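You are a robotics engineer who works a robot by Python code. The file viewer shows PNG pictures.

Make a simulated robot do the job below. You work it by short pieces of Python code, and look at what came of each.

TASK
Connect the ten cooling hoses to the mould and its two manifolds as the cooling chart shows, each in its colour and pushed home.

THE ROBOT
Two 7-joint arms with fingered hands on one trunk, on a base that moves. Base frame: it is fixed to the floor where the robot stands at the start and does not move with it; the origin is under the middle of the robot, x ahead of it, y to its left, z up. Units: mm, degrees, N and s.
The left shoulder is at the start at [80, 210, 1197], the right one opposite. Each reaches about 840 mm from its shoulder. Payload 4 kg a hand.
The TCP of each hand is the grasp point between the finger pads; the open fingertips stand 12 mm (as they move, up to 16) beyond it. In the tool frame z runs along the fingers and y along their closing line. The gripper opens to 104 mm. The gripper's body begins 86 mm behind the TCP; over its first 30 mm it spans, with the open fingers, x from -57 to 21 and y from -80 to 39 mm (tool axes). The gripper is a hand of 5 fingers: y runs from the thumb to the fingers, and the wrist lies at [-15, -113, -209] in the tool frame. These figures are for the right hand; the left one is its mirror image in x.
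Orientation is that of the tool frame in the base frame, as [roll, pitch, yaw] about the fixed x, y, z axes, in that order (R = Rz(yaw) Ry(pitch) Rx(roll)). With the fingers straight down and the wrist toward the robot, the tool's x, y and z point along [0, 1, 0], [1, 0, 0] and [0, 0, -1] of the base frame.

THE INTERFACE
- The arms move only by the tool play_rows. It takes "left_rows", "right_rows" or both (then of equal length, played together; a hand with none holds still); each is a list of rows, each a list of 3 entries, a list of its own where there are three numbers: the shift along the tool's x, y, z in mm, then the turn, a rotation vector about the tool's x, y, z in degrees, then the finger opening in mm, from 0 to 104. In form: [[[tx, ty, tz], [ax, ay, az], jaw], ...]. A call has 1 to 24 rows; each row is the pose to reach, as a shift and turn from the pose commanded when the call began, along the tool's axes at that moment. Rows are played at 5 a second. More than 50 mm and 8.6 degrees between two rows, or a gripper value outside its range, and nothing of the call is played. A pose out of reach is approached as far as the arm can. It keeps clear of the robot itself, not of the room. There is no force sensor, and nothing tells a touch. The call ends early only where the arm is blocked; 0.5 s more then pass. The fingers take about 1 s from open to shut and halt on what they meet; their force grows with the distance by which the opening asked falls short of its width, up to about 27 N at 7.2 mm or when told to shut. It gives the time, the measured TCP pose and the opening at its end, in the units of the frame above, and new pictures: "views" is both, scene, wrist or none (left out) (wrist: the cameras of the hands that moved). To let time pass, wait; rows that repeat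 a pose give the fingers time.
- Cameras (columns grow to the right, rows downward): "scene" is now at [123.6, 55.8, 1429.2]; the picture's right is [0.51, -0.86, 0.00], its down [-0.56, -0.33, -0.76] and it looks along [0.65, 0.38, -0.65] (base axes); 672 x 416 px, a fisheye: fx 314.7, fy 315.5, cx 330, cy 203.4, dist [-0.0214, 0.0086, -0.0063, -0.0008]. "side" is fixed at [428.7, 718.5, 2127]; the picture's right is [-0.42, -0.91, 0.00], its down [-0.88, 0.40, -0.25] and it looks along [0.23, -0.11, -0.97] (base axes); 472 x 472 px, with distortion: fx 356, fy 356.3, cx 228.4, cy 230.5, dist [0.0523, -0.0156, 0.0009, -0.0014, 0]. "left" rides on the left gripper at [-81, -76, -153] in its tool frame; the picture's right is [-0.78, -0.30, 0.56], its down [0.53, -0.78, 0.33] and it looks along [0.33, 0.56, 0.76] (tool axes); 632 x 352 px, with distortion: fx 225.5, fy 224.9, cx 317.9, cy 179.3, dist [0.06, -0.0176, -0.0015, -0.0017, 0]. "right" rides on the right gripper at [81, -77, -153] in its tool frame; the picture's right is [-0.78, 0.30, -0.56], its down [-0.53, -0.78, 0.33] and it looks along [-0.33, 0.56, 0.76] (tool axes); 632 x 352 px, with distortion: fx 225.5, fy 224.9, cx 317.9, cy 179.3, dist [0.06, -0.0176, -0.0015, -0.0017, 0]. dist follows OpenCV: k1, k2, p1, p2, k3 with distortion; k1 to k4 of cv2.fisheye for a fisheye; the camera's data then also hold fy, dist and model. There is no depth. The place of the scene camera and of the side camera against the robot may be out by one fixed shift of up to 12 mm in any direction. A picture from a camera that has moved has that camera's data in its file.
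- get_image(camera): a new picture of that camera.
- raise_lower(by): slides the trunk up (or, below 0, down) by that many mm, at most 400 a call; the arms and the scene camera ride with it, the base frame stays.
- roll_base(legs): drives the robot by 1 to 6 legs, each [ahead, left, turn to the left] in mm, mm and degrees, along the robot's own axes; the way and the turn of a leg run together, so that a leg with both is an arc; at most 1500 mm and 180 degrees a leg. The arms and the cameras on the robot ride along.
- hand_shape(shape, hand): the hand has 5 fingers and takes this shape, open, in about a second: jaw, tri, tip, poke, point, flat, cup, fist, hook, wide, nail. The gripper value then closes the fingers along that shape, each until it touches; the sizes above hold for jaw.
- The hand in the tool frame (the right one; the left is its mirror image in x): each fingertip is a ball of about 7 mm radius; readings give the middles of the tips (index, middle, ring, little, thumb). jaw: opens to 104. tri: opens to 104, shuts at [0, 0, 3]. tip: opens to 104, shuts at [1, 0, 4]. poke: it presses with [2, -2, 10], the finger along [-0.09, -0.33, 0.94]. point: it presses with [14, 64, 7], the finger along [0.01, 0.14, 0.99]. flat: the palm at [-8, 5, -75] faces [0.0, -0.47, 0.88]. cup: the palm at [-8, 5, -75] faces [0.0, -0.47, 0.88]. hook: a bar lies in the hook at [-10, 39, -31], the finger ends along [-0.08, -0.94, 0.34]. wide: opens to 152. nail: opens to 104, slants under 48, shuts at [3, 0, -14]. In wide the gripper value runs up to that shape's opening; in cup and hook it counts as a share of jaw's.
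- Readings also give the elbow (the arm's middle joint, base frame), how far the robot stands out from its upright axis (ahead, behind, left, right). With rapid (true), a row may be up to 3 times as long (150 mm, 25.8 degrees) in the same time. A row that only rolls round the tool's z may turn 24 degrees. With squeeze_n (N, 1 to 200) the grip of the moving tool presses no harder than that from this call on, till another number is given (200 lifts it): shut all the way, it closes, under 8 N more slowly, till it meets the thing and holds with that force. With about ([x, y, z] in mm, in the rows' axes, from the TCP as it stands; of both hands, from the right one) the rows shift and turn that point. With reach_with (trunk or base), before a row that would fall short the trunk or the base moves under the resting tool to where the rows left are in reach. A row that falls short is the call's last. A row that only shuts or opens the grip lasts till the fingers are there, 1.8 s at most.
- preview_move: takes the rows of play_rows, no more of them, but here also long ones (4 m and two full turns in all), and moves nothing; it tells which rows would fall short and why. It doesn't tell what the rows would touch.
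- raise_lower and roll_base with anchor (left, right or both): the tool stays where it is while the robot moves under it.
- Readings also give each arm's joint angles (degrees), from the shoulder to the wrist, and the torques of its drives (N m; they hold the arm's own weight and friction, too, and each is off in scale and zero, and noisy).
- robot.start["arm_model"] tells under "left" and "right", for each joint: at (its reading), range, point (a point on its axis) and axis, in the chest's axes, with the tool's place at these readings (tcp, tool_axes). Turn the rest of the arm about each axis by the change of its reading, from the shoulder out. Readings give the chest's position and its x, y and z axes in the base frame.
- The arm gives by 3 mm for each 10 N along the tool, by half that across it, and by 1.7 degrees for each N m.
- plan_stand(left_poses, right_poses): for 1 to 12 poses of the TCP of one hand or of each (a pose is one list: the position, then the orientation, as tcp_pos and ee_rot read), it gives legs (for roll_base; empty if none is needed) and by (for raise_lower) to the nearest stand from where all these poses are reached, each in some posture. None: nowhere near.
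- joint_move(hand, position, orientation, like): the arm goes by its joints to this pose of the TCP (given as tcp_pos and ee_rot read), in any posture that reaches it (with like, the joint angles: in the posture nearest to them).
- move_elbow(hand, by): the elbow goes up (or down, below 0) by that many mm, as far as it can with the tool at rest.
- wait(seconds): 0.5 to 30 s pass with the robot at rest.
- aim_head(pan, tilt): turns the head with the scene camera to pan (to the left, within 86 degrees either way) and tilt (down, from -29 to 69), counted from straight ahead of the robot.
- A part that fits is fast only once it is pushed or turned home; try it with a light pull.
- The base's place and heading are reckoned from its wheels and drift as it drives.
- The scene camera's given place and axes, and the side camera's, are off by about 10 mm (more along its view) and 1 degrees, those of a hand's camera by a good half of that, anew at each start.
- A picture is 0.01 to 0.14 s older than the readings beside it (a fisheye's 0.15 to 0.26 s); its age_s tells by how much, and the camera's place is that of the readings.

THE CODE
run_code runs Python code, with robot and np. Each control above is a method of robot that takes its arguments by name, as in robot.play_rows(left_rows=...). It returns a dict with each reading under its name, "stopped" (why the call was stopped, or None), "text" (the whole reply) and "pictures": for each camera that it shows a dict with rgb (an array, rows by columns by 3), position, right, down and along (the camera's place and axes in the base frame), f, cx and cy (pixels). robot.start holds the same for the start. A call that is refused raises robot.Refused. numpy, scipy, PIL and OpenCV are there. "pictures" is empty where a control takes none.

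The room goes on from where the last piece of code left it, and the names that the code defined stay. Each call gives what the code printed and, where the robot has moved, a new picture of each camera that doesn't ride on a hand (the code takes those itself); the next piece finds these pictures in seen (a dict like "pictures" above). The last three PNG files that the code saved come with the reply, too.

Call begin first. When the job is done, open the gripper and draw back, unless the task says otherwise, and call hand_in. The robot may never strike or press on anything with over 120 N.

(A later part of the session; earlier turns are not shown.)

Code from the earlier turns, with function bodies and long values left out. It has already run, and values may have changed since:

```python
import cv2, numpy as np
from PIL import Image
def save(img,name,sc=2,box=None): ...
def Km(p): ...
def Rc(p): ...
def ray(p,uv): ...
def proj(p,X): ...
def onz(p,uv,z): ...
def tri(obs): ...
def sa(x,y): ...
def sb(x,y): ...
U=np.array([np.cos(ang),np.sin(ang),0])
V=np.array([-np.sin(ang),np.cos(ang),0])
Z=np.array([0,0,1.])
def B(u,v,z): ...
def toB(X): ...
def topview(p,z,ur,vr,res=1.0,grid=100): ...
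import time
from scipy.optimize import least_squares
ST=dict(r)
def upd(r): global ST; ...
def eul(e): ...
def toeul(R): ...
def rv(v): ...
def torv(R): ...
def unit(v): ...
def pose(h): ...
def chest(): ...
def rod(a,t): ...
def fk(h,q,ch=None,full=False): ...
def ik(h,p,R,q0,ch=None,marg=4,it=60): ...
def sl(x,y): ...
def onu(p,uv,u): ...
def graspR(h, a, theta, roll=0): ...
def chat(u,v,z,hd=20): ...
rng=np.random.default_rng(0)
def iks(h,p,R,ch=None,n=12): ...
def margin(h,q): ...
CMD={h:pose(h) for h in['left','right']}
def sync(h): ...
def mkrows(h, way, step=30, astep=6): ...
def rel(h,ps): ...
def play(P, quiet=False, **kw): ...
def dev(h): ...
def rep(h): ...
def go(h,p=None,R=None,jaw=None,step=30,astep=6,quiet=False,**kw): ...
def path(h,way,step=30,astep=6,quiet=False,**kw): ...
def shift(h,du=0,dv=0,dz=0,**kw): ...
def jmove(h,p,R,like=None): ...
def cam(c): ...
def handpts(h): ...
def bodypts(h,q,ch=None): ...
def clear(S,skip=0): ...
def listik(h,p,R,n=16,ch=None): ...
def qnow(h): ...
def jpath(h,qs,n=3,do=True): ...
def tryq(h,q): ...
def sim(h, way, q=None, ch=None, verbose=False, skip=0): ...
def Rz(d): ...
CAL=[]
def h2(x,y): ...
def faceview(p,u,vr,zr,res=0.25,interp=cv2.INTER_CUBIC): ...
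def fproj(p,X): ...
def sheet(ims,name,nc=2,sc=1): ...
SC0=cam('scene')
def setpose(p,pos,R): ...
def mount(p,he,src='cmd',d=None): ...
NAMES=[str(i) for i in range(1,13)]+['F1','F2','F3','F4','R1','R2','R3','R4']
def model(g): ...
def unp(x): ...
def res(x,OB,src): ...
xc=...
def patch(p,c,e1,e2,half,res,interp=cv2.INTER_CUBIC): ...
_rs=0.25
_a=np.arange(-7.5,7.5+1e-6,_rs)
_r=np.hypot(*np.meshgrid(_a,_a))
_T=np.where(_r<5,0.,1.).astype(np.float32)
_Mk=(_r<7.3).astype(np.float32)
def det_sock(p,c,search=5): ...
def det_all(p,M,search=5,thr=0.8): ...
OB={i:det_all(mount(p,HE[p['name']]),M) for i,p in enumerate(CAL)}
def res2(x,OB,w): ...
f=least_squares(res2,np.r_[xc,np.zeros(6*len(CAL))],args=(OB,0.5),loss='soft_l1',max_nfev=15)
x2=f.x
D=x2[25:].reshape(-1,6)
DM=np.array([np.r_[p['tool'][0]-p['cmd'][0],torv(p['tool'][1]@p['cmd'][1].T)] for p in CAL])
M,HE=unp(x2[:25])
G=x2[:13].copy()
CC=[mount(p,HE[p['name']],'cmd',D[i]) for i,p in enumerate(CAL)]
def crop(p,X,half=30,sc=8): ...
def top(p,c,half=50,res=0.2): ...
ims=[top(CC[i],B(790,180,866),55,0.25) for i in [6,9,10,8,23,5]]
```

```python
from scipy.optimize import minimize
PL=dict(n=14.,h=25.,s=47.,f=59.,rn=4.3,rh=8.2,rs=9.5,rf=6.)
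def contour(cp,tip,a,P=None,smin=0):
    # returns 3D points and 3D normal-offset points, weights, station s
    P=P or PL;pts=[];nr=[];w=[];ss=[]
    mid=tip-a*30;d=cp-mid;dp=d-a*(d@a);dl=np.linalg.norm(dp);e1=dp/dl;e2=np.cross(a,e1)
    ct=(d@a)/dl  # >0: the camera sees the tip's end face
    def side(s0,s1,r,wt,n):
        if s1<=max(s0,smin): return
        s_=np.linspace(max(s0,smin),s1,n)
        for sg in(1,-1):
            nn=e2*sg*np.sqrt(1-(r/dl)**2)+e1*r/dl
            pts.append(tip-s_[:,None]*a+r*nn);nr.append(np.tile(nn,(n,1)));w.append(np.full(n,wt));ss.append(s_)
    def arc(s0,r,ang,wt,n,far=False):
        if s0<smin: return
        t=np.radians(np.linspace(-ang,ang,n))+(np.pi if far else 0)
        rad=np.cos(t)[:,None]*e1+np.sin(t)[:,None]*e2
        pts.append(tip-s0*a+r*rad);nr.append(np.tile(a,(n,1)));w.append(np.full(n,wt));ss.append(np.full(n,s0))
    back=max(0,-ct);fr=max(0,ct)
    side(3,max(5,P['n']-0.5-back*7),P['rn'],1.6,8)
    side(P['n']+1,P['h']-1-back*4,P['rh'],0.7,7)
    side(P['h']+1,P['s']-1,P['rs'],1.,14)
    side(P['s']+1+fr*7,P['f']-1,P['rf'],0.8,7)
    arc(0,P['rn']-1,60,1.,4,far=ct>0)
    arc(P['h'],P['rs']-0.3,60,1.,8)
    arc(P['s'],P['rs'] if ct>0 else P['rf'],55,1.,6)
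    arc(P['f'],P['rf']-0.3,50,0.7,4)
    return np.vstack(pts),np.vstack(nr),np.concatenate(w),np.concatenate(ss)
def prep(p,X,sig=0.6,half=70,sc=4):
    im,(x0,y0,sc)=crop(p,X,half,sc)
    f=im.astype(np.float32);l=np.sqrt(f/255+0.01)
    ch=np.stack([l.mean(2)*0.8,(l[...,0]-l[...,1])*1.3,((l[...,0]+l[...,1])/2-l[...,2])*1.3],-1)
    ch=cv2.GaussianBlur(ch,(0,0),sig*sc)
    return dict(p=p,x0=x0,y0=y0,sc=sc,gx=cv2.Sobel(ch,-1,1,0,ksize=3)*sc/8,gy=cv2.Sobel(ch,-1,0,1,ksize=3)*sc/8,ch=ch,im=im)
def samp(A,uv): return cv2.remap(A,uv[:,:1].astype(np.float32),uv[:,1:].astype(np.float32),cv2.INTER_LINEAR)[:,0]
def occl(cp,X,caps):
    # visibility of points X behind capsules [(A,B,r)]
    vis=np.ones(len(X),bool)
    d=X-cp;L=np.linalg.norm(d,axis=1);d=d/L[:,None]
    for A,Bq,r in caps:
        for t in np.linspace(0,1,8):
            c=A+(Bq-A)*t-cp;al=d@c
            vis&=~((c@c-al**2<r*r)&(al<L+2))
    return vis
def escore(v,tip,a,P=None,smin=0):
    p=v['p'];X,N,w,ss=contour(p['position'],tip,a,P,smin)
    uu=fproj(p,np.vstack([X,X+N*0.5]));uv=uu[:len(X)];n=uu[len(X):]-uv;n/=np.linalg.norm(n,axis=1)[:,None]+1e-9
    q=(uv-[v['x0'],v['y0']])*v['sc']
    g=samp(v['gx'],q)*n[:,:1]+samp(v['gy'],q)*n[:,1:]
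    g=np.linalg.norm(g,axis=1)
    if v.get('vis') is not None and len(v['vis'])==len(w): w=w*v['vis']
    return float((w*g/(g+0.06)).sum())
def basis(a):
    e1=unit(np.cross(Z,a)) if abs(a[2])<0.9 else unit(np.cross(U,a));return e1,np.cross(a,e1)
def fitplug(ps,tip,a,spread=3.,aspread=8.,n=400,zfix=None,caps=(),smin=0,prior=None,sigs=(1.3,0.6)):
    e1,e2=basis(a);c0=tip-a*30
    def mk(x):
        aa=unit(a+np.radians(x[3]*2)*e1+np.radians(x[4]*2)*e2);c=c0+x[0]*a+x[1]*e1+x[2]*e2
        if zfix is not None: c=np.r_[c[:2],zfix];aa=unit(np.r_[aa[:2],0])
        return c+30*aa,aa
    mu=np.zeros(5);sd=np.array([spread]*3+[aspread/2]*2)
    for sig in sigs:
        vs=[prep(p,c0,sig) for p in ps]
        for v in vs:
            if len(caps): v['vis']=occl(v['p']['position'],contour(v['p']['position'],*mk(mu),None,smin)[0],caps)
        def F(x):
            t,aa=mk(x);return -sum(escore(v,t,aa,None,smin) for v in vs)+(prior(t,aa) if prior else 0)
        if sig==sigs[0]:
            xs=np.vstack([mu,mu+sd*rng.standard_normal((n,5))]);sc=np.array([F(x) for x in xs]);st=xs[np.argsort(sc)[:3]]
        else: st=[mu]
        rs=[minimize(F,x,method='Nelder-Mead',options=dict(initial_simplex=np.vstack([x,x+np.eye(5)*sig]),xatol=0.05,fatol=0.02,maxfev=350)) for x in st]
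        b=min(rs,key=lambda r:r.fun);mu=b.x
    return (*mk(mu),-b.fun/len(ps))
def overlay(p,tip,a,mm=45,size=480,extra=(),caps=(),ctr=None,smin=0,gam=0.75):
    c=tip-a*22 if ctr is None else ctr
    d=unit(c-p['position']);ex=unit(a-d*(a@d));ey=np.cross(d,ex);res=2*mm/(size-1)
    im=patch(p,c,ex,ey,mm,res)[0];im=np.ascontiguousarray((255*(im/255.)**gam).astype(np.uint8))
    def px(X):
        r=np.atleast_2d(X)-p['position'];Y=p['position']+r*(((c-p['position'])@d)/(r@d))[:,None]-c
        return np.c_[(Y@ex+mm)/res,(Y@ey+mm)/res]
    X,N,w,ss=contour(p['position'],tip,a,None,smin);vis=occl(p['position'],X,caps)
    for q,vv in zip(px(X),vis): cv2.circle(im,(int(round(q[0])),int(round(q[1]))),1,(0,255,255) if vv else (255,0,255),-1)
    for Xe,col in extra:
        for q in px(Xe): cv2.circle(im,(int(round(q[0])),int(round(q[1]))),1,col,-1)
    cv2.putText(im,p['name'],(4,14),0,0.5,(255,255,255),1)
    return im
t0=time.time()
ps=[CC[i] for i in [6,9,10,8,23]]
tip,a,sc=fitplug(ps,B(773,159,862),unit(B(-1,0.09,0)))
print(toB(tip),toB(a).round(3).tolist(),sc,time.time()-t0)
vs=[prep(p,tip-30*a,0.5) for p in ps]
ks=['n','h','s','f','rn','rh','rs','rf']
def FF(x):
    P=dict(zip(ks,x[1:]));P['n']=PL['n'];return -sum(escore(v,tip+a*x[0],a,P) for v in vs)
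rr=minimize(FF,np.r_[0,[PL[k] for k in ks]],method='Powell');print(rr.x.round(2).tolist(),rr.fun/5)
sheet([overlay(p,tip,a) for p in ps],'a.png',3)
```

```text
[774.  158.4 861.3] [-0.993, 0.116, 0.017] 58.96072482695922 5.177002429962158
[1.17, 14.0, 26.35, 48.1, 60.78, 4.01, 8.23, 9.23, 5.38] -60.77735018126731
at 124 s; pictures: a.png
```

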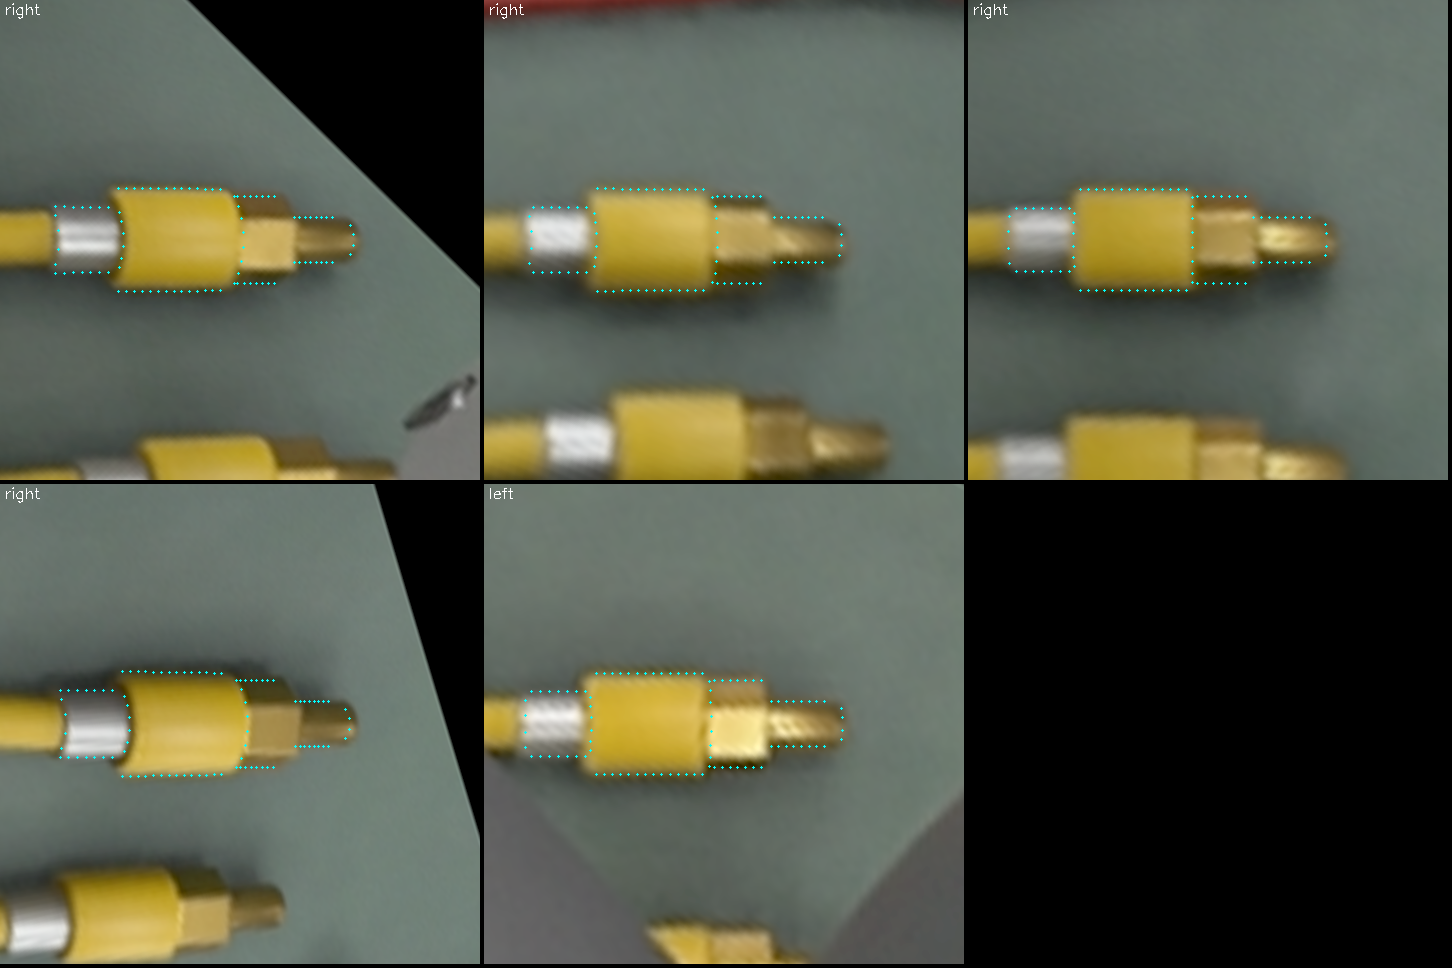

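```python
PL.update(n=14.5,h=26.,s=48.,f=60.,rn=4.1,rs=9.3,rf=5.6)
ZT=851.7;ZP=861.
Image.fromarray(topview(SC0,ZP,(600,1300),(-300,1000),1.0)).save('a.png')
def tv(p,ur,vr,res=1.0,z=None,grid=50):
    z=ZP if z is None else z
    us=np.arange(ur[1],ur[0],-res);vs=np.arange(vr[1],vr[0],-res);vv,uu=np.meshgrid(vs,us)
    X=uu[...,None]*U+vv[...,None]*V+z*Z
    uv=fproj(p,X.reshape(-1,3)).reshape(len(us),len(vs),2).astype(np.float32)
    im=cv2.remap(p['rgb'],uv[...,0],uv[...,1],cv2.INTER_CUBIC);im=np.ascontiguousarray((255*(im/255.)**0.8).astype(np.uint8))
    for u in range(int(np.ceil(ur[0]/grid))*grid,int(ur[1])+1,grid):
        y=int((ur[1]-u)/res); cv2.putText(im,str(u),(2,y+4),0,0.4,(255,255,0),1)
        for v in range(int(np.ceil(vr[0]/grid))*grid,int(vr[1])+1,grid):
            cv2.drawMarker(im,(int((vr[1]-v)/res),y),(255,255,255),cv2.MARKER_CROSS,5,1)
    for v in range(int(np.ceil(vr[0]/grid))*grid,int(vr[1])+1,grid):
        cv2.putText(im,str(v),(int((vr[1]-v)/res)-12,12),0,0.4,(255,255,0),1)
    return im
sheet([tv(CC[24],(600,1300),(400,1000),0.8),tv(CC[3],(600,1300),(-300,300),0.8)],'b.png',2)
```

```text
at 124 s; pictures: a.png, b.png
```

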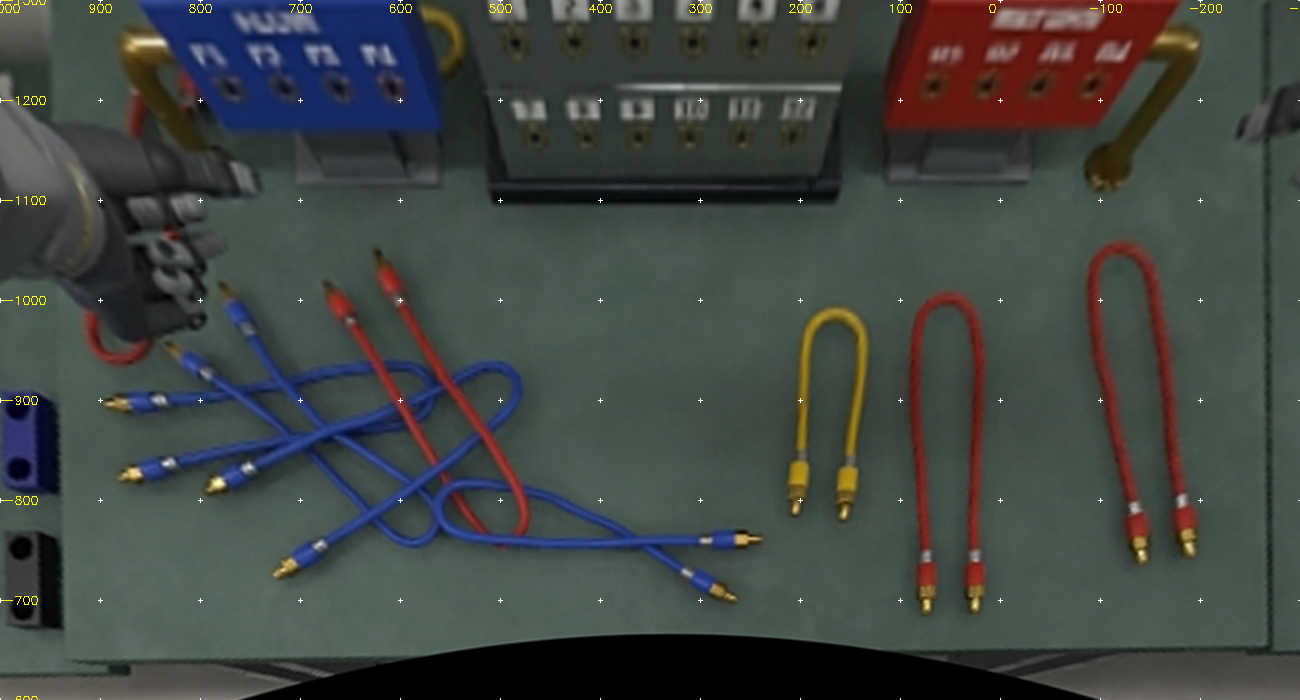

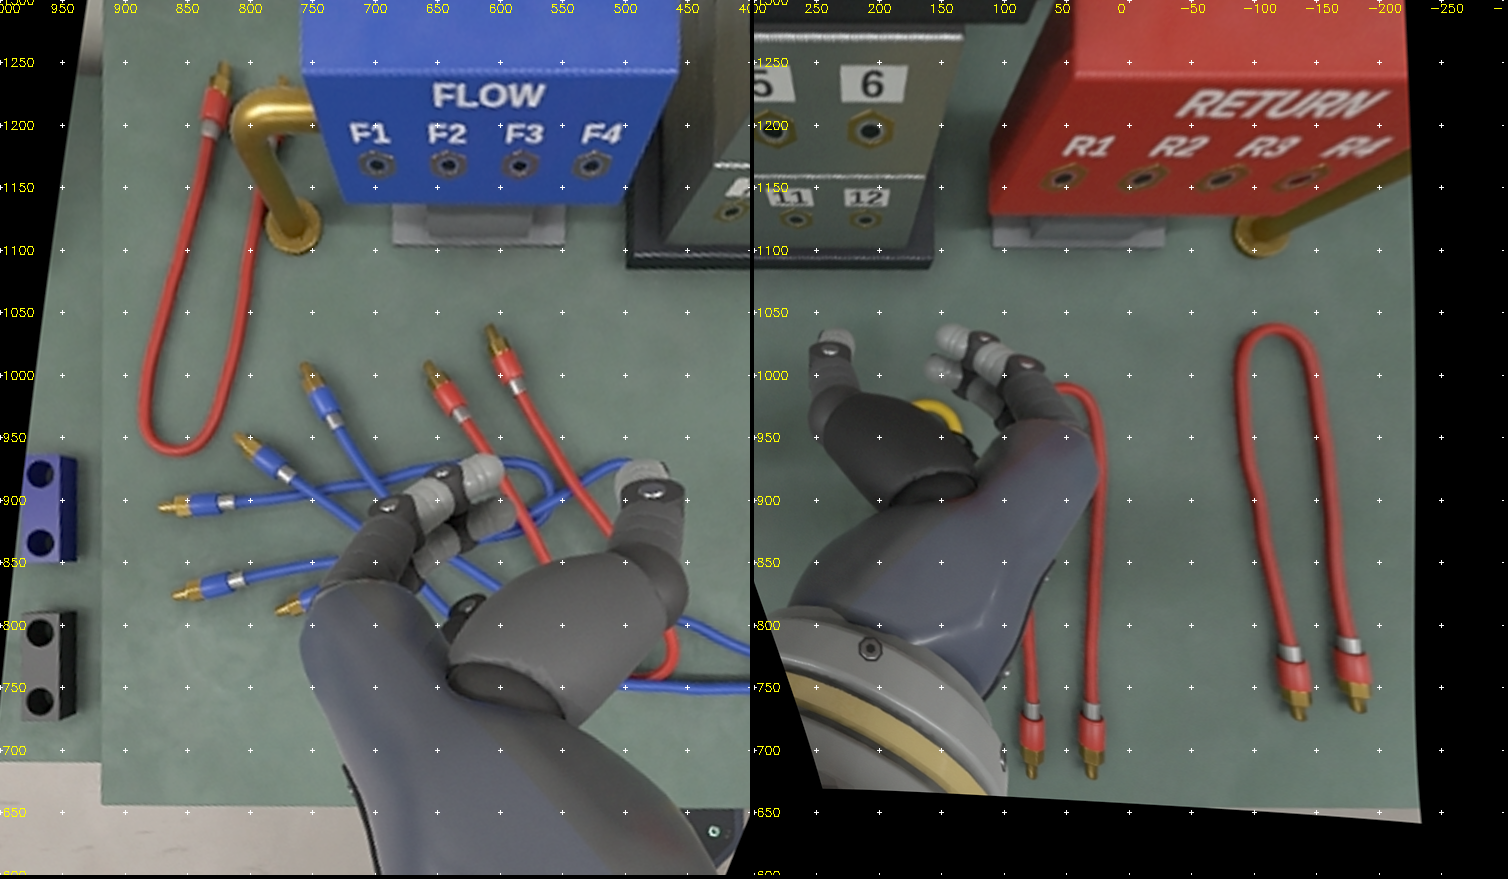

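```python
cor=[((897,894),B(895,873,ZP)),((825,882),B(823,863,ZP)),((1051,623),B(1041,609,ZP)),((1019,674),B(1011,659,ZP)),((1017,779),B(1009,758,ZP)),((687,73),B(677,78,ZP)),((688,25),B(677,30,ZP)),((737,-142),B(724,-137,ZP)),((743,-190),B(730,-184,ZP)),((779,156),B(773,158.5,ZP))]
for k,(x,y) in {'1':(516,42),'6':(811,41),'7':(535,137),'12':(793,137),'F1':(232,87),'F4':(392,86),'R1':(934,85),'R4':(1092,85)}.items(): cor.append(((1300-y,1000-x),M[k]))
uvs=np.array([proj(SC0,B(u,v,ZP)) for (u,v),_ in cor]);Xs=np.array([X for _,X in cor])
def smount(p,x): return setpose(p,p['position']+Rc(p)@x[:3],Rc(p)@rv(x[3:]))
f=least_squares(lambda x:(proj(smount(SC0,x),Xs)-uvs).ravel(),np.zeros(6),loss='soft_l1');SX=f.x;print(SX,np.abs(f.fun).max(),f.fun.std())
BOX={'table':[(654,1315),(-1500,2200),(810,852)],'mould':[(1095,1265),(184,472),(852,1045)],'mtop':[(1081,1280),(160,496),(1040,1066)],'mbase':[(1081,1280),(160,496),(852,873)],'blue':[(1095,1160),(520,790),(852,1017)],'red':[(1094,1160),(-135,135),(852,1017)],'chart':[(1285,1400),(-1500,2200),(852,2000)]}
def scene():
    return smount(cam('scene'),SX)
def refine(p,he=None):
    # camera pose of a hand picture, refined on the visible sockets
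    h=p['name'];dm=np.r_[p['tool'][0]-p['cmd'][0],torv(p['tool'][1]@p['cmd'][1].T)]
    w=0.4 if np.linalg.norm(dm[:3])<4 and np.linalg.norm(dm[3:])<0.8 else 1.0
    q=mount(p,HE[h],'cmd',w*dm);ob=det_all(q,M);d=w*dm
    if len(ob)>=2:
        f=least_squares(lambda dd:np.r_[(fproj(mount(p,HE[h],'cmd',dd),[M[k] for k in ob])-np.array(list(ob.values()))).ravel()/0.3,(dd-w*dm)/np.array([.7,.7,.7,.2,.2,.2])],d,loss='soft_l1')
        d=f.x;q=mount(p,HE[h],'cmd',d)
    q['ob']=ob;q['d']=d;q['true']=(p['cmd'][0]+d[:3],rv(d[3:])@p['cmd'][1]);return q
def look(h):
    p=cam(h);p['tips']=np.array(ST[h+'_fingertips']);return refine(p)
def hd(deg): return Rz(deg)@U
TH=63
for via in [[90,175],[-90,-185]]:
    way=[(B(850,100,1050),graspR('right',hd(0),TH,0),None),(B(830,140,1000),graspR('right',hd(via[0]),TH,0),None),(B(808,155,960),graspR('right',hd(via[1]),TH,0),None),(B(808,155,862),None,None)]
    print(via,sim('right',way,skip=2))
```

```text
[-11.2   7.3  10.9  -0.4   1.3   0.2] 1.2698619535278795 0.3418706933358037
[90, 175] {'clear': (58.0, 'table', 3), 'err': 127.9, 'marg': 4, 'q': [36, 91, -143, 86, -160, -19, -114]}
[-90, -185] {'clear': (21.3, 'table', 3), 'err': 0.2, 'marg': 4, 'q': [41, 66, -112, 55, -51, 71, 105]}
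at 124 s; pictures: none, as the robot has not moved
```

```python
def relocate(ps,search=9,verbose=True):
    # move the scene model rigidly (u,v,yaw,z) to fit pictures
    global M,G
    c0=np.mean([M[k] for k in NAMES[:12]],0)
    def mv(x): return {k:c0+Rz(x[2])@(v-c0)+B(x[0],x[1],x[3]) for k,v in M.items()}
    x=np.zeros(4)
    for it in range(2):
        Mx=mv(x);obs=[det_all(p,Mx,search if it==0 else 4) for p in ps]
        f=least_squares(lambda x:np.concatenate([(fproj(p,[mv(x)[k] for k in o])-np.array(list(o.values()))).ravel() for p,o in zip(ps,obs) if o]+[[x[3]*3]]),x,loss='soft_l1');x=f.x
    if verbose: print('relocate',x.round(2).tolist(),[len(o) for o in obs],round(f.fun.std(),2))
    M=mv(x);G[3]+=x[2]
    for n in BOX: BOX[n]=[tuple(np.array(BOX[n][0])+x[0]),tuple(np.array(BOX[n][1])+x[1]),BOX[n][2]]
    return x
def raw(h):
    p=cam(h);dm=np.r_[p['tool'][0]-p['cmd'][0],torv(p['tool'][1]@p['cmd'][1].T)];return mount(p,HE[h],'cmd',0.4*dm)
def drive(legs,**kw):
    c0,C0_=chest();r=upd(robot.roll_base(legs=legs,**kw));print('drive',r['stopped'],toB(r['chest position']),r['robot x, y, heading'])
    for h in CMD: sync(h)
    return r
drive([[70,0,0]])
ps=[]
go('right',B(930,200,1060),graspR('right',U,35,30));ps.append(raw('right'))
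go('right',B(940,60,1060),Rz(15)@graspR('right',U,40,20));ps.append(raw('right'))
go('left',B(930,450,1060),graspR('left',U,35,30));ps.append(raw('left'))
go('left',B(940,600,1060),Rz(-15)@graspR('left',U,40,20));ps.append(raw('left'))
relocate(ps)
print({k:toB(v).round(1).tolist() for k,v in M.items()},G[3])
```

```text
drive None [ 473.2  325.3 1306.4] [326.3, 466.7, 20.1]
right at [ 928.4  200.3 1061.5] dev [-1.6  0.3  1.5] [-0.1 -0.2 -0.1] w 39.6 q [  27   88 -113  123 -143   99   44] elb [ 808.  -38. 1301.]
right at [ 938.2   61.3 1060.3] dev [-1.8  1.3  0.3] [-0.1 -0.  -0. ] w 39.7 q [  65  101 -123  127 -156   62   12] elb [ 658. -153. 1373.]
left at [ 931.9  450.1 1060.5] dev [1.9 0.1 0.5] [ 0.1 -0.2  0.1] w 39.8 q [  27   88 -114  122 -143   98   44] elb [ 809.  688. 1305.]
left at [ 939.2  601.8 1061.3] dev [-0.8  1.8  1.3] [0.  0.  0.3] w 39.8 q [  68  101 -123  127 -157   60   11] elb [ 644.  813. 1374.]
relocate [0.48, 0.18, 0.04, 0.14] [13, 9, 13, 8] 0.38
{'1': [1096.7, 442.8, 996.2], '2': [1096.5, 396.8, 996.2], '3': [1096.4, 350.9, 996.2], '4': [1096.2, 304.9, 996.2], '5': [1096.0, 259.0, 996.2], '6': [1095.9, 213.1, 996.2], '7': [1096.7, 442.8, 916.4], '8': [1096.5, 396.8, 916.4], '9': [1096.4, 350.9, 916.4], '10': [1096.2, 304.9, 916.4], '11': [1096.0, 259.0, 916.4], '12': [1095.9, 213.1, 916.4], 'F1': [1097.0, 683.2, 961.6], 'R1': [1095.6, 104.1, 961.0], 'F2': [1096.8, 639.2, 961.6], 'R2': [1095.5, 60.1, 961.0], 'F3': [1096.7, 595.3, 961.6], 'R3': [1095.3, 16.2, 961.0], 'F4': [1096.5, 551.4, 961.6], 'R4': [1095.2, -27.7, 961.0]} -0.20204752496220488
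at 133 s; pictures: scene, side
```

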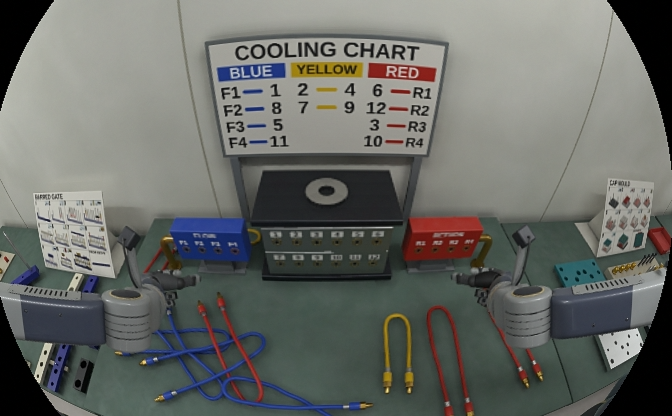

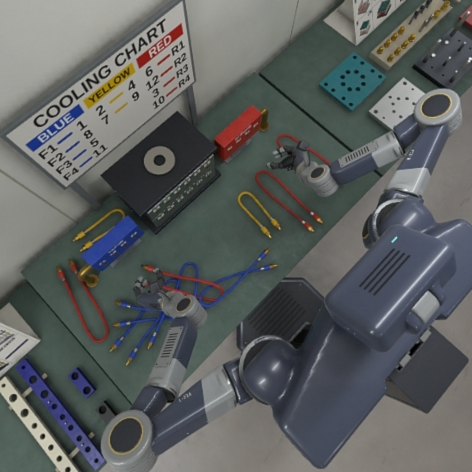

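```python
def prev(h,way):
    ps=mkrows(h,way,150,30)
    r=robot.preview_move(**{h+'_rows':rel(h,ps[:24])});return r['text']
SG=36.  # grip station from the tip
def pickpose(h,tip,a,th=None,roll=0,sg=None,dz=0):
    th=TH if th is None else th;sg=SG if sg is None else sg
    R=graspR(h,a,th,roll);c=tip-a*sg
    return c-R@np.array([0,0,3.5])+Z*dz,R
go('left',B(900,650,1150),graspR('left',U,55,35))
tip,a=B(773.5,158.5,ZP),unit(B(-0.993,0.116,0))
p,R=pickpose('right',tip,a)
way=[(B(900,80,1020),graspR('right',hd(-30),TH,0),None),(B(860,120,1000),graspR('right',hd(-110),TH,0),None),(p+Z*70,R,34)]
print(prev('right',way+[(p,R,34)]));print(sim('right',way))
path('right',way)
pr=look('right');save(pr['rgb'],'a.png',2)
```

```text
left at [ 897.5  649.7 1151.1] dev [-2.5 -0.3  1.1] [-0.1 -0.2  0.1] w 39.8 q [  91  102  -85  124 -100   69  -31] elb [ 522.  828. 1366.]
right hand would fall short: row 8, 9 (row 8: joint 3, 5 at its end (1 is at the shoulder); short by 15.0 mm and 167.0 degrees; another posture of the arm reaches the last pose; with reach_with the robot looks for a place from which the rows are in reach)
right fingertips at the last pose, as now bent (base frame): [[694.0, 447.0, 865.0], [708.0, 450.0, 857.0], [757.0, 427.0, 903.0], [770.0, 429.0, 904.0], [714.0, 395.0, 862.0]]
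{'clear': (71.5, 'table', 1), 'err': 0.2, 'marg': 4, 'q': [58, 73, -113, 85, -58, 68, 120]}
right at [811.  154.9 936. ] dev [0.1 0.7 1.9] [-0.1  0.  -0.4] w 35.6 q [  54   81 -122   86  -45   60  114] elb [ 708. -135. 1275.]
at 144 s; pictures: scene, side, a.png
```

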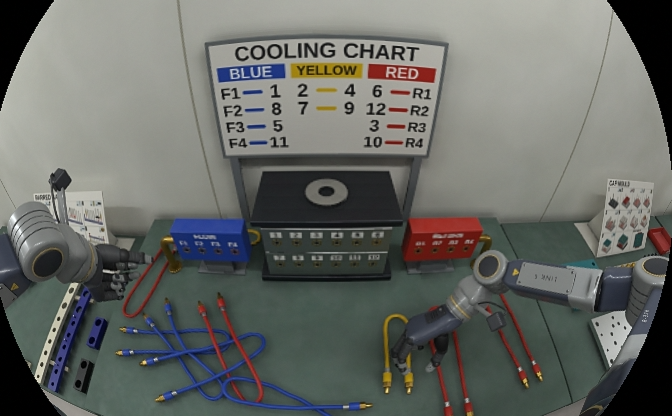

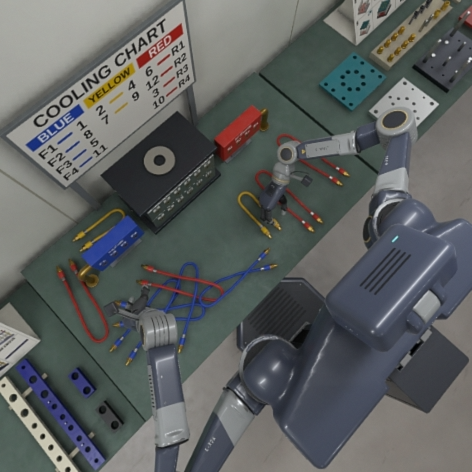

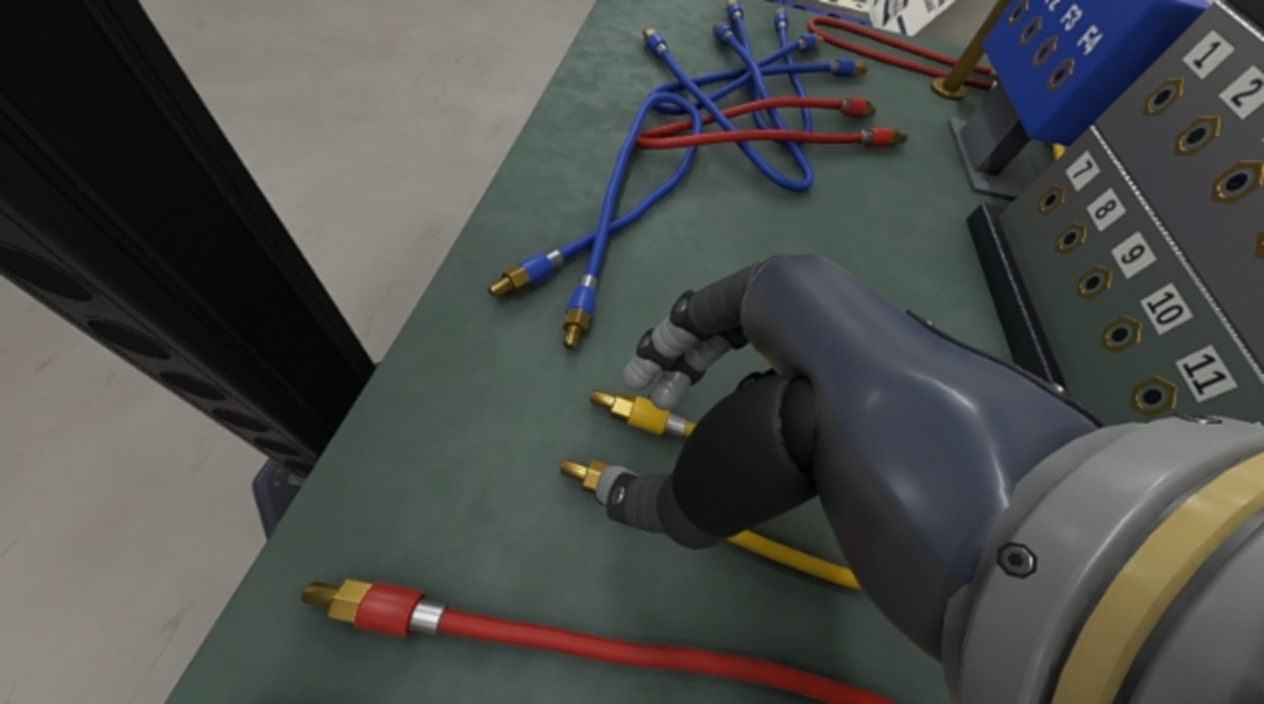

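```python
TH=72;PROLL=-4
def fcaps(p):
    # rough capsules of thumb, index, middle in the world, for picture p
    h=p['name'];tp,tR=p['true'];m=1 if h=='right' else -1;T=p['tips']
    L=[(T[4],T[4]+np.array([0,-8,-30]),8.5),(T[4]+np.array([0,-8,-30]),np.array([0,-35,-75]),13),(T[0],T[0]+np.array([0,14,-35]),7.5),(T[1],T[1]+np.array([0,14,-35]),7.5)]
    return [(tp+tR@a,tp+tR@b,r) for a,b,r in L]
def hover(h,tip,a,d=50,jaw=36,**kw):
    p,R=pickpose(h,tip,a,roll=kw.pop('roll',PROLL),**kw);return (p+R@unit(HE[h][0])*d,R,jaw)
def seeplug(h,tip,a,zfix=ZP,others=(),spread=4,aspread=8,name='a.png'):
    p=look(h);ps=[p]+list(others);caps=fcaps(p)
    t,aa,sc=fitplug(ps,tip,a,spread,aspread,zfix=zfix,caps=caps)
    print('plug tip',toB(t),'heading %.1f pitch %.1f score %.1f'%(np.degrees(np.arctan2(aa@V,aa@U)),np.degrees(np.arcsin(aa[2])),sc))
    sheet([overlay(q,t,aa,caps=caps) for q in ps]+[p['rgb']],name,3)
    return t,aa,p
path('right',[hover('right',tip,a)])
tip,a,p1=seeplug('right',tip,a)
```

```text
right at [801.2 132.4 906.8] dev [ 1.   2.4 -0.2] [ 0.1  0.  -0.1] w 35.9 q [  64   78 -124   89  -50   54  102] elb [ 663. -158. 1257.]
plug tip [776.1 156.1 861. ] heading 174.0 pitch 0.0 score 52.5
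at 144 s; pictures: scene, side, a.png
```

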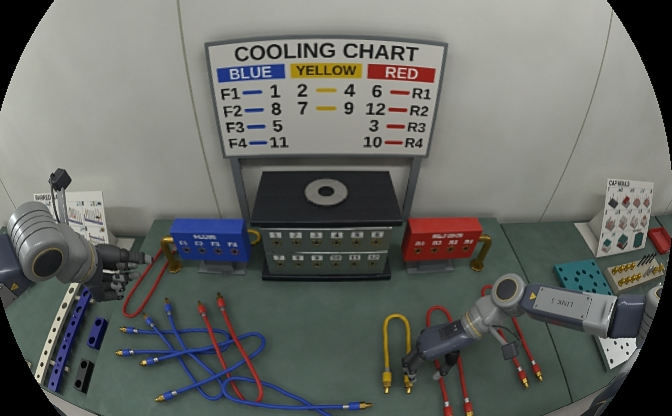

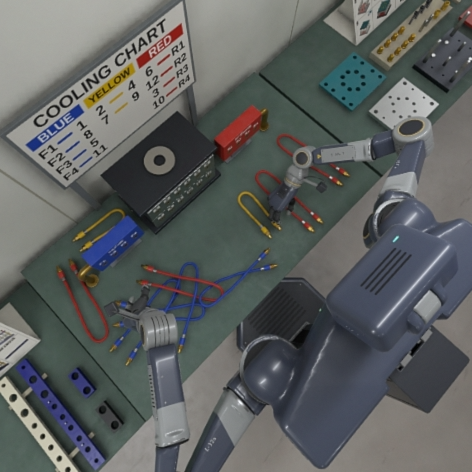

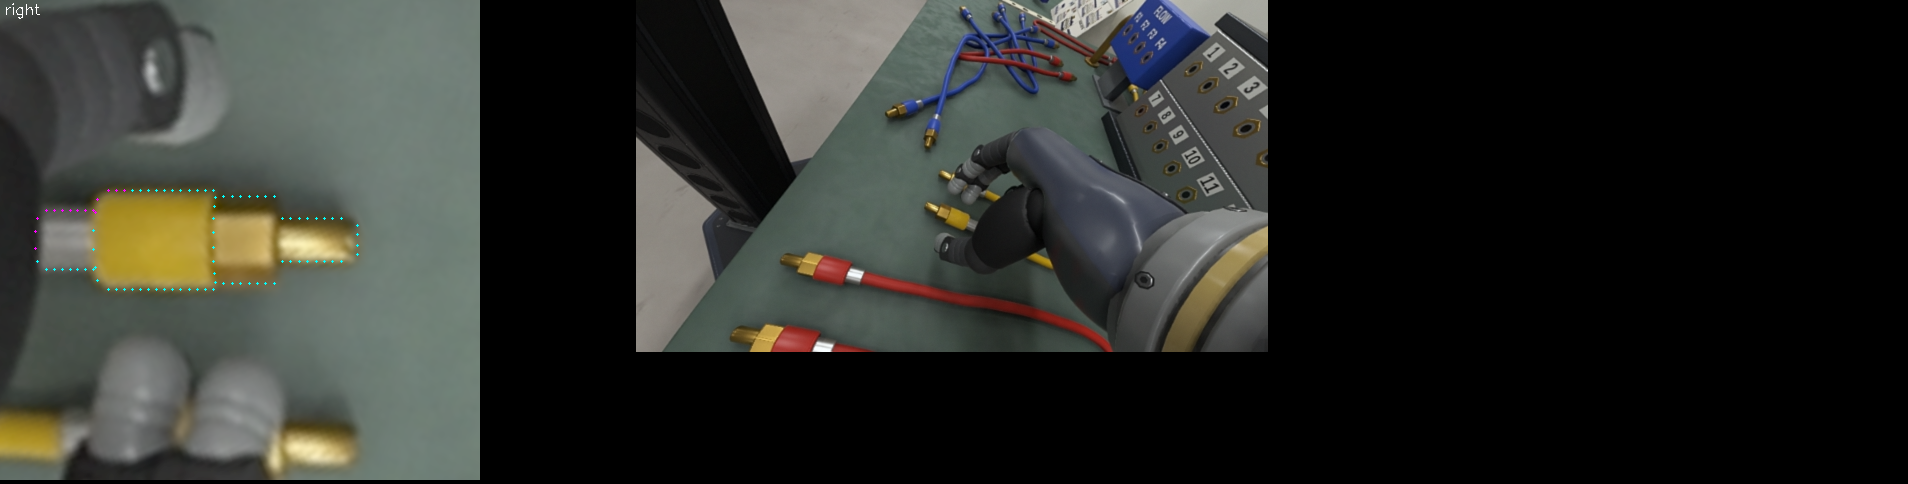

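```python
print(p1['d'].round(2).tolist(),list(p1['ob']))
def corr(p_,R_,pic):
    # command that brings the true tool to p_,R_, given the offset seen in pic
    return p_-pic['d'][:3],rv(-pic['d'][3:])@R_
p,R=corr(*pickpose('right',tip,a,roll=PROLL,dz=0.5),p1)
path('right',[(p+Z*28,R,36)],quiet=True);go('right',p,R,step=10)
t2,a2,p2=seeplug('right',tip,a,spread=1.5,aspread=3)
print(p2['d'].round(2).tolist(),p2['tips'][[0,1,4]],toB(p2['true'][0]+p2['tips'][[0,1,4]]@p2['true'][1].T))
```

```text
[-0.91, 1.59, -0.15, 0.06, 0.02, 0.35] ['3', '4', '8', '9', '10', '11']
right at [812.8 149.3 865.3] dev [-0.5 -0.9  0.3] [ 0.1  0.  -0.2] w 35.9 q [  59   72 -126   82  -50   52  100] elb [ 682. -139. 1229.]
plug tip [777.1 157.1 861. ] heading 173.4 pitch 0.0 score 56.0
[-0.61, -0.0, -0.0, 0.02, 0.06, 0.4] [[  7.7  25.5   3.5]
 [ -9.5  24.8   3.4]
 [  0.  -26.2   3.6]] [[807.  176.6 865.8]
 [823.2 174.6 860.5]
 [808.9 124.7 859.7]]
at 147 s; pictures: scene, side, a.png
```

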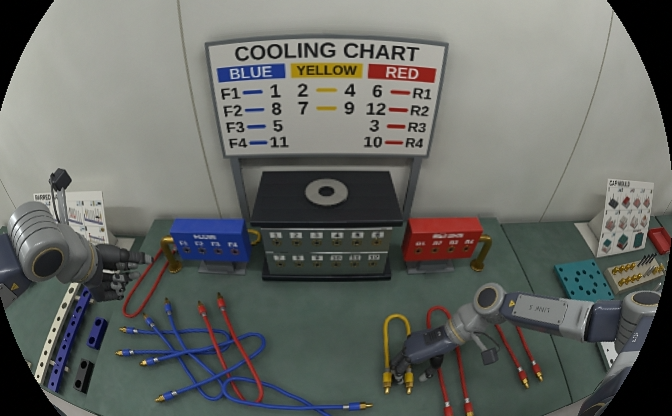

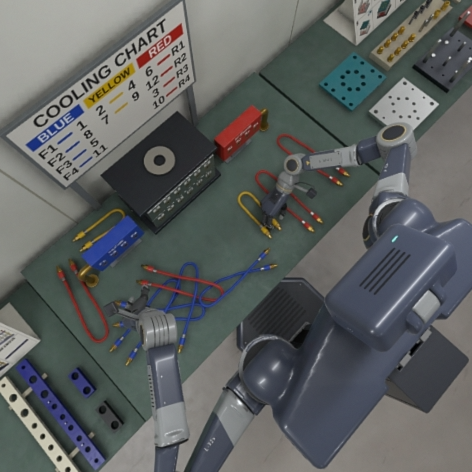

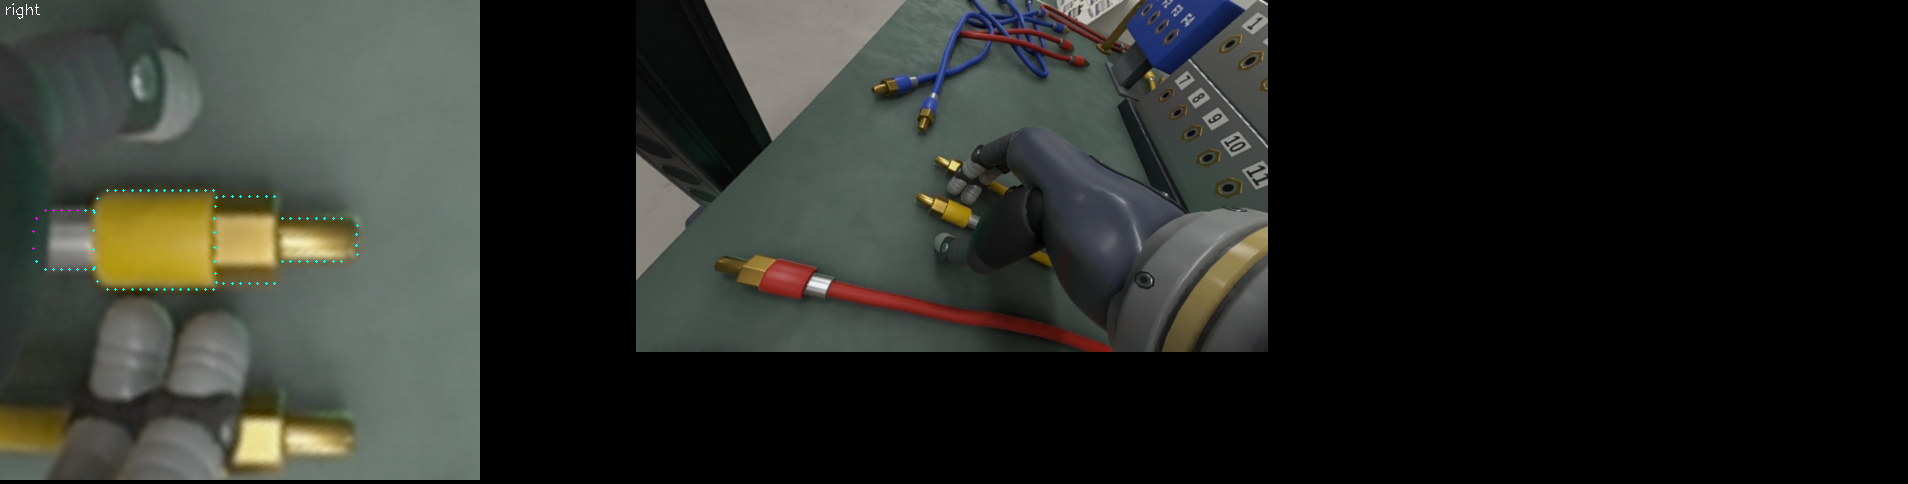

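```python
def ball(p,c,r=7):
    d=unit(c-p['position']);e1,e2=basis(d);t=np.linspace(0,2*np.pi,24)[:,None];return c+r*(np.cos(t)*e1+np.sin(t)*e2)
def tipsW(p): return p['true'][0]+p['tips'][[0,1,4]]@p['true'][1].T
def tipex(p,q=None): return [(ball(q or p,c),(255,80,80)) for c in tipsW(p)]
o1=overlay(p2,t2,a2,extra=tipex(p2))
shift('right',dv=1.5,quiet=True)
go('right',jaw=0);print(ST['right_fingertips'])
t3,a3,p3=seeplug('right',t2,a2,spread=1.5,aspread=4)
sheet([o1,overlay(p3,t3,a3,extra=tipex(p3))],'a.png',2,1.5)
```

```text
right at [813.5 151.  867.1] dev [ 0.2 -0.7  2.1] [ 0.1  0.  -0.1] w 10.2 q [  58   72 -126   82  -50   52  100] elb [ 684. -136. 1226.]
[[8.3, 9.9, 4.0], [-7.5, 12.3, 3.6], [-25.3, -6.8, -58.0], [-36.0, -8.0, -64.2], [-0.7, -14.2, 3.1]]
plug tip [775.1 152.5 861. ] heading 173.7 pitch 0.0 score 38.4
at 149 s; pictures: scene, side, a.png
```

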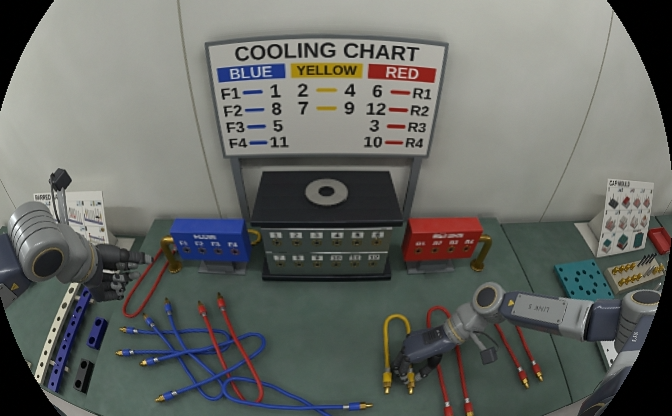

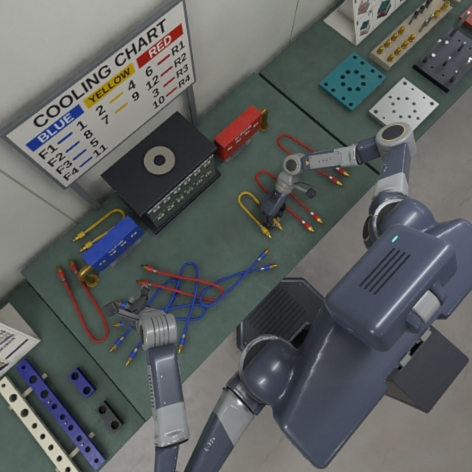

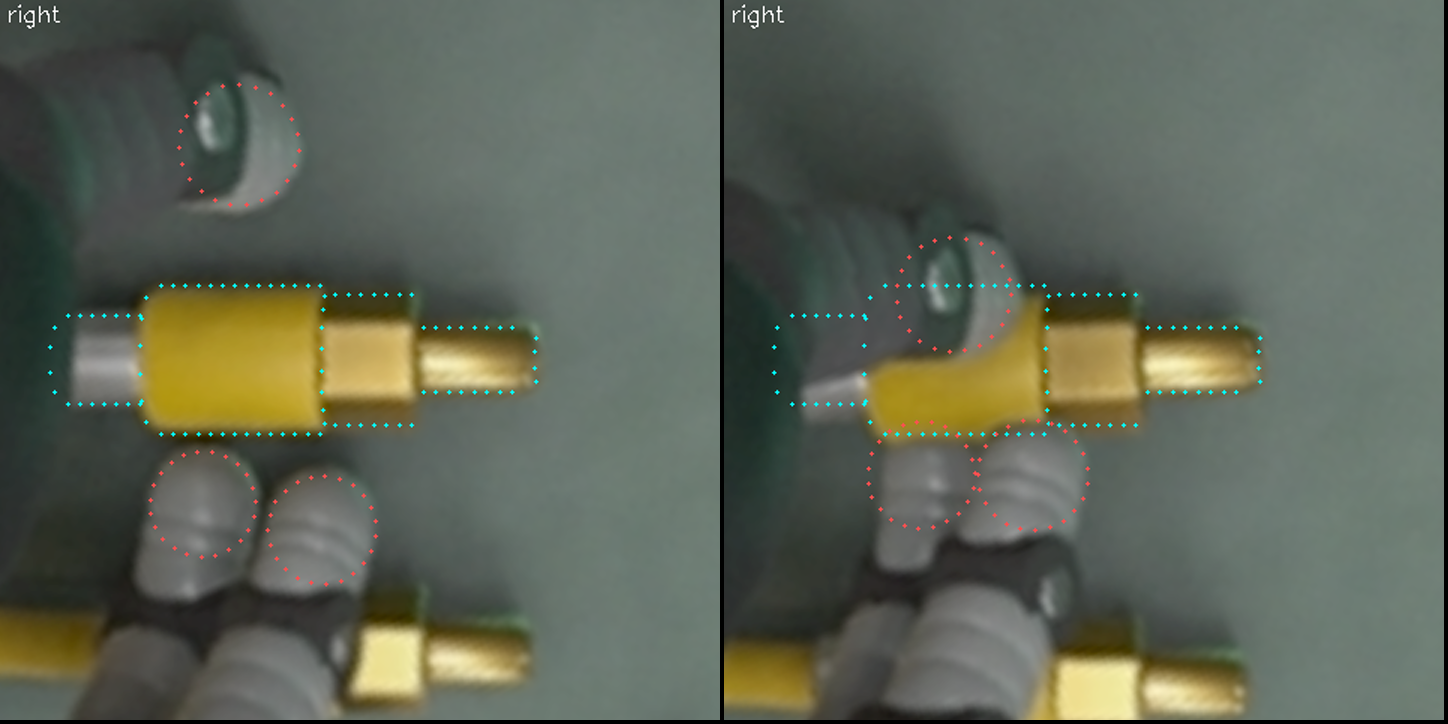

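```python
OTH={'left':'right','right':'left'}
def handS(h,p,R):
    H=handpts(h);return np.c_[p+H[:,:3]@R.T,H[:,3]]
def sdist(A,Bq): return float((np.linalg.norm(A[:,None,:3]-Bq[None,:,:3],axis=2)-A[:,None,3]-Bq[None,:,3]).min())
def los(cp,X,S):
    d=X-cp;L=np.linalg.norm(d);d/=L;c=S[:,:3]-cp;al=np.clip(c@d,0,L);return float((np.linalg.norm(c-al[:,None]*d,axis=1)-S[:,3]).min())
def findview(h,X,dist=(150,230),az=(20,70),el=(15,45),zmin=905,other=None,n=4000,top=25,extraS=None,minclear=25,verbose=True):
    # camera of hand h sees X. az: angle from -U toward the hand's own side; el: elevation
    m=1 if h=='left' else -1;oS=bodypts(OTH[h],qnow(OTH[h])) if other is None else other
    if extraS is not None: oS=np.vstack([oS,extraS])
    t,Rm=HE[h];R0=CMD[h][1];c=[]
    for k in range(n):
        d=rng.uniform(*dist);a_=np.radians(rng.uniform(*az));e=np.radians(rng.uniform(*el))
        cp=X+d*(np.cos(e)*(-np.cos(a_)*U+m*np.sin(a_)*V)+np.sin(e)*Z)
        x=m*rng.uniform(0.15,0.9);y=rng.uniform(-0.55,0.55)
        v0=R0@Rm@unit([x,y,1]);v1=unit(X-cp);ax=np.cross(v0,v1)
        R=rv(v1*rng.uniform(-70,70))@rod(unit(ax),np.arctan2(np.linalg.norm(ax),v0@v1))@R0
        p=cp-R@t;S=handS(h,p,R)
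        if (S[:,2]-S[:,3]).min()<zmin or clear(S)[0]<minclear or sdist(S,oS)<minclear+10: continue
        c.append((d*0.35+np.linalg.norm(torv(R@R0.T))*0.3+10*np.hypot(x,y),p,R,cp))
    c.sort(key=lambda z:z[0]);best=[]
    for sc,p,R,cp in c[:top*3]:
        q,e=ik(h,p,R,qnow(h),marg=10,it=25)
        if e>1: continue
        S=bodypts(h,q)
        if clear(S)[0]<minclear or sdist(S,oS)<minclear+10 or (S[:,2]-S[:,3]).min()<zmin: continue
        best.append((sc-min(margin(h,q),25),p,R,q,cp))
        if len(best)>=top//2: break
    best.sort(key=lambda z:z[0])
    if not best: print('no view',len(c));return None
    _,p,R,q,cp=best[0]
    if verbose: print('view: tcp',toB(p).round(),'cam',toB(cp).round(),'d',round(np.linalg.norm(cp-X)),'q',q.round())
    return p,R
def simc(h,way):
    o=sim(h,way);oS=bodypts(OTH[h],qnow(OTH[h]));o['arm']=round(min(sdist(handS(h,p,R),oS) for p,R,j in mkrows(h,way,40,10)));return o
vw=findview('left',t3-a3*20,az=(55,90),el=(20,40),dist=(170,240));print(simc('left',[(*vw,None)]))
```

```text
view: tcp [709. 100. 946.] cam [763. 281. 968.] d 172 q [  18.   37. -110.   97. -140.   26.   41.]
{'clear': (57.0, 'table', 4), 'err': 0.1, 'marg': 14, 'q': [21, 32, -108, 97, -137, 29, 32], 'arm': 63}
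at 149 s; pictures: none, as the robot has not moved
```

```python
go('left',*vw,step=25,astep=5)
pl=look('left');p3=look('right')
t4,a4,sc=fitplug([p3,pl],t3,a3,3,4,caps=fcaps(p3));print(toB(t4),toB(a4).round(3).tolist(),sc,toB(tipsW(p3)),pl['d'],p3['d'],list(pl['ob']))
sheet([overlay(p3,t4,a4,extra=tipex(p3)),overlay(pl,t4,a4,extra=tipex(p3,pl))],'a.png',2,1.5);save(pl['rgb'],'b.png',2)
```

```text
left at [709.8 102.4 944.9] dev [ 0.3  2.  -1.4] [ 0.2 -0.1  0.2] w 39.8 q [  22   31 -108   97 -137   30   31] elb [ 691.  614. 1054.]
[775.7 154.9 860. ] [-0.995, 0.103, 0.007] 30.62894115525222 [[806.4 159.1 871.5]
 [819.3 164.3 866. ]
 [810.1 144.6 869.2]] [-0.1  0.8 -0.6  0.1 -0.   0.1] [ 0.   1.2  6.   0.4  0.3 -0.2] []
at 156 s; pictures: scene, side, a.png, b.png
```

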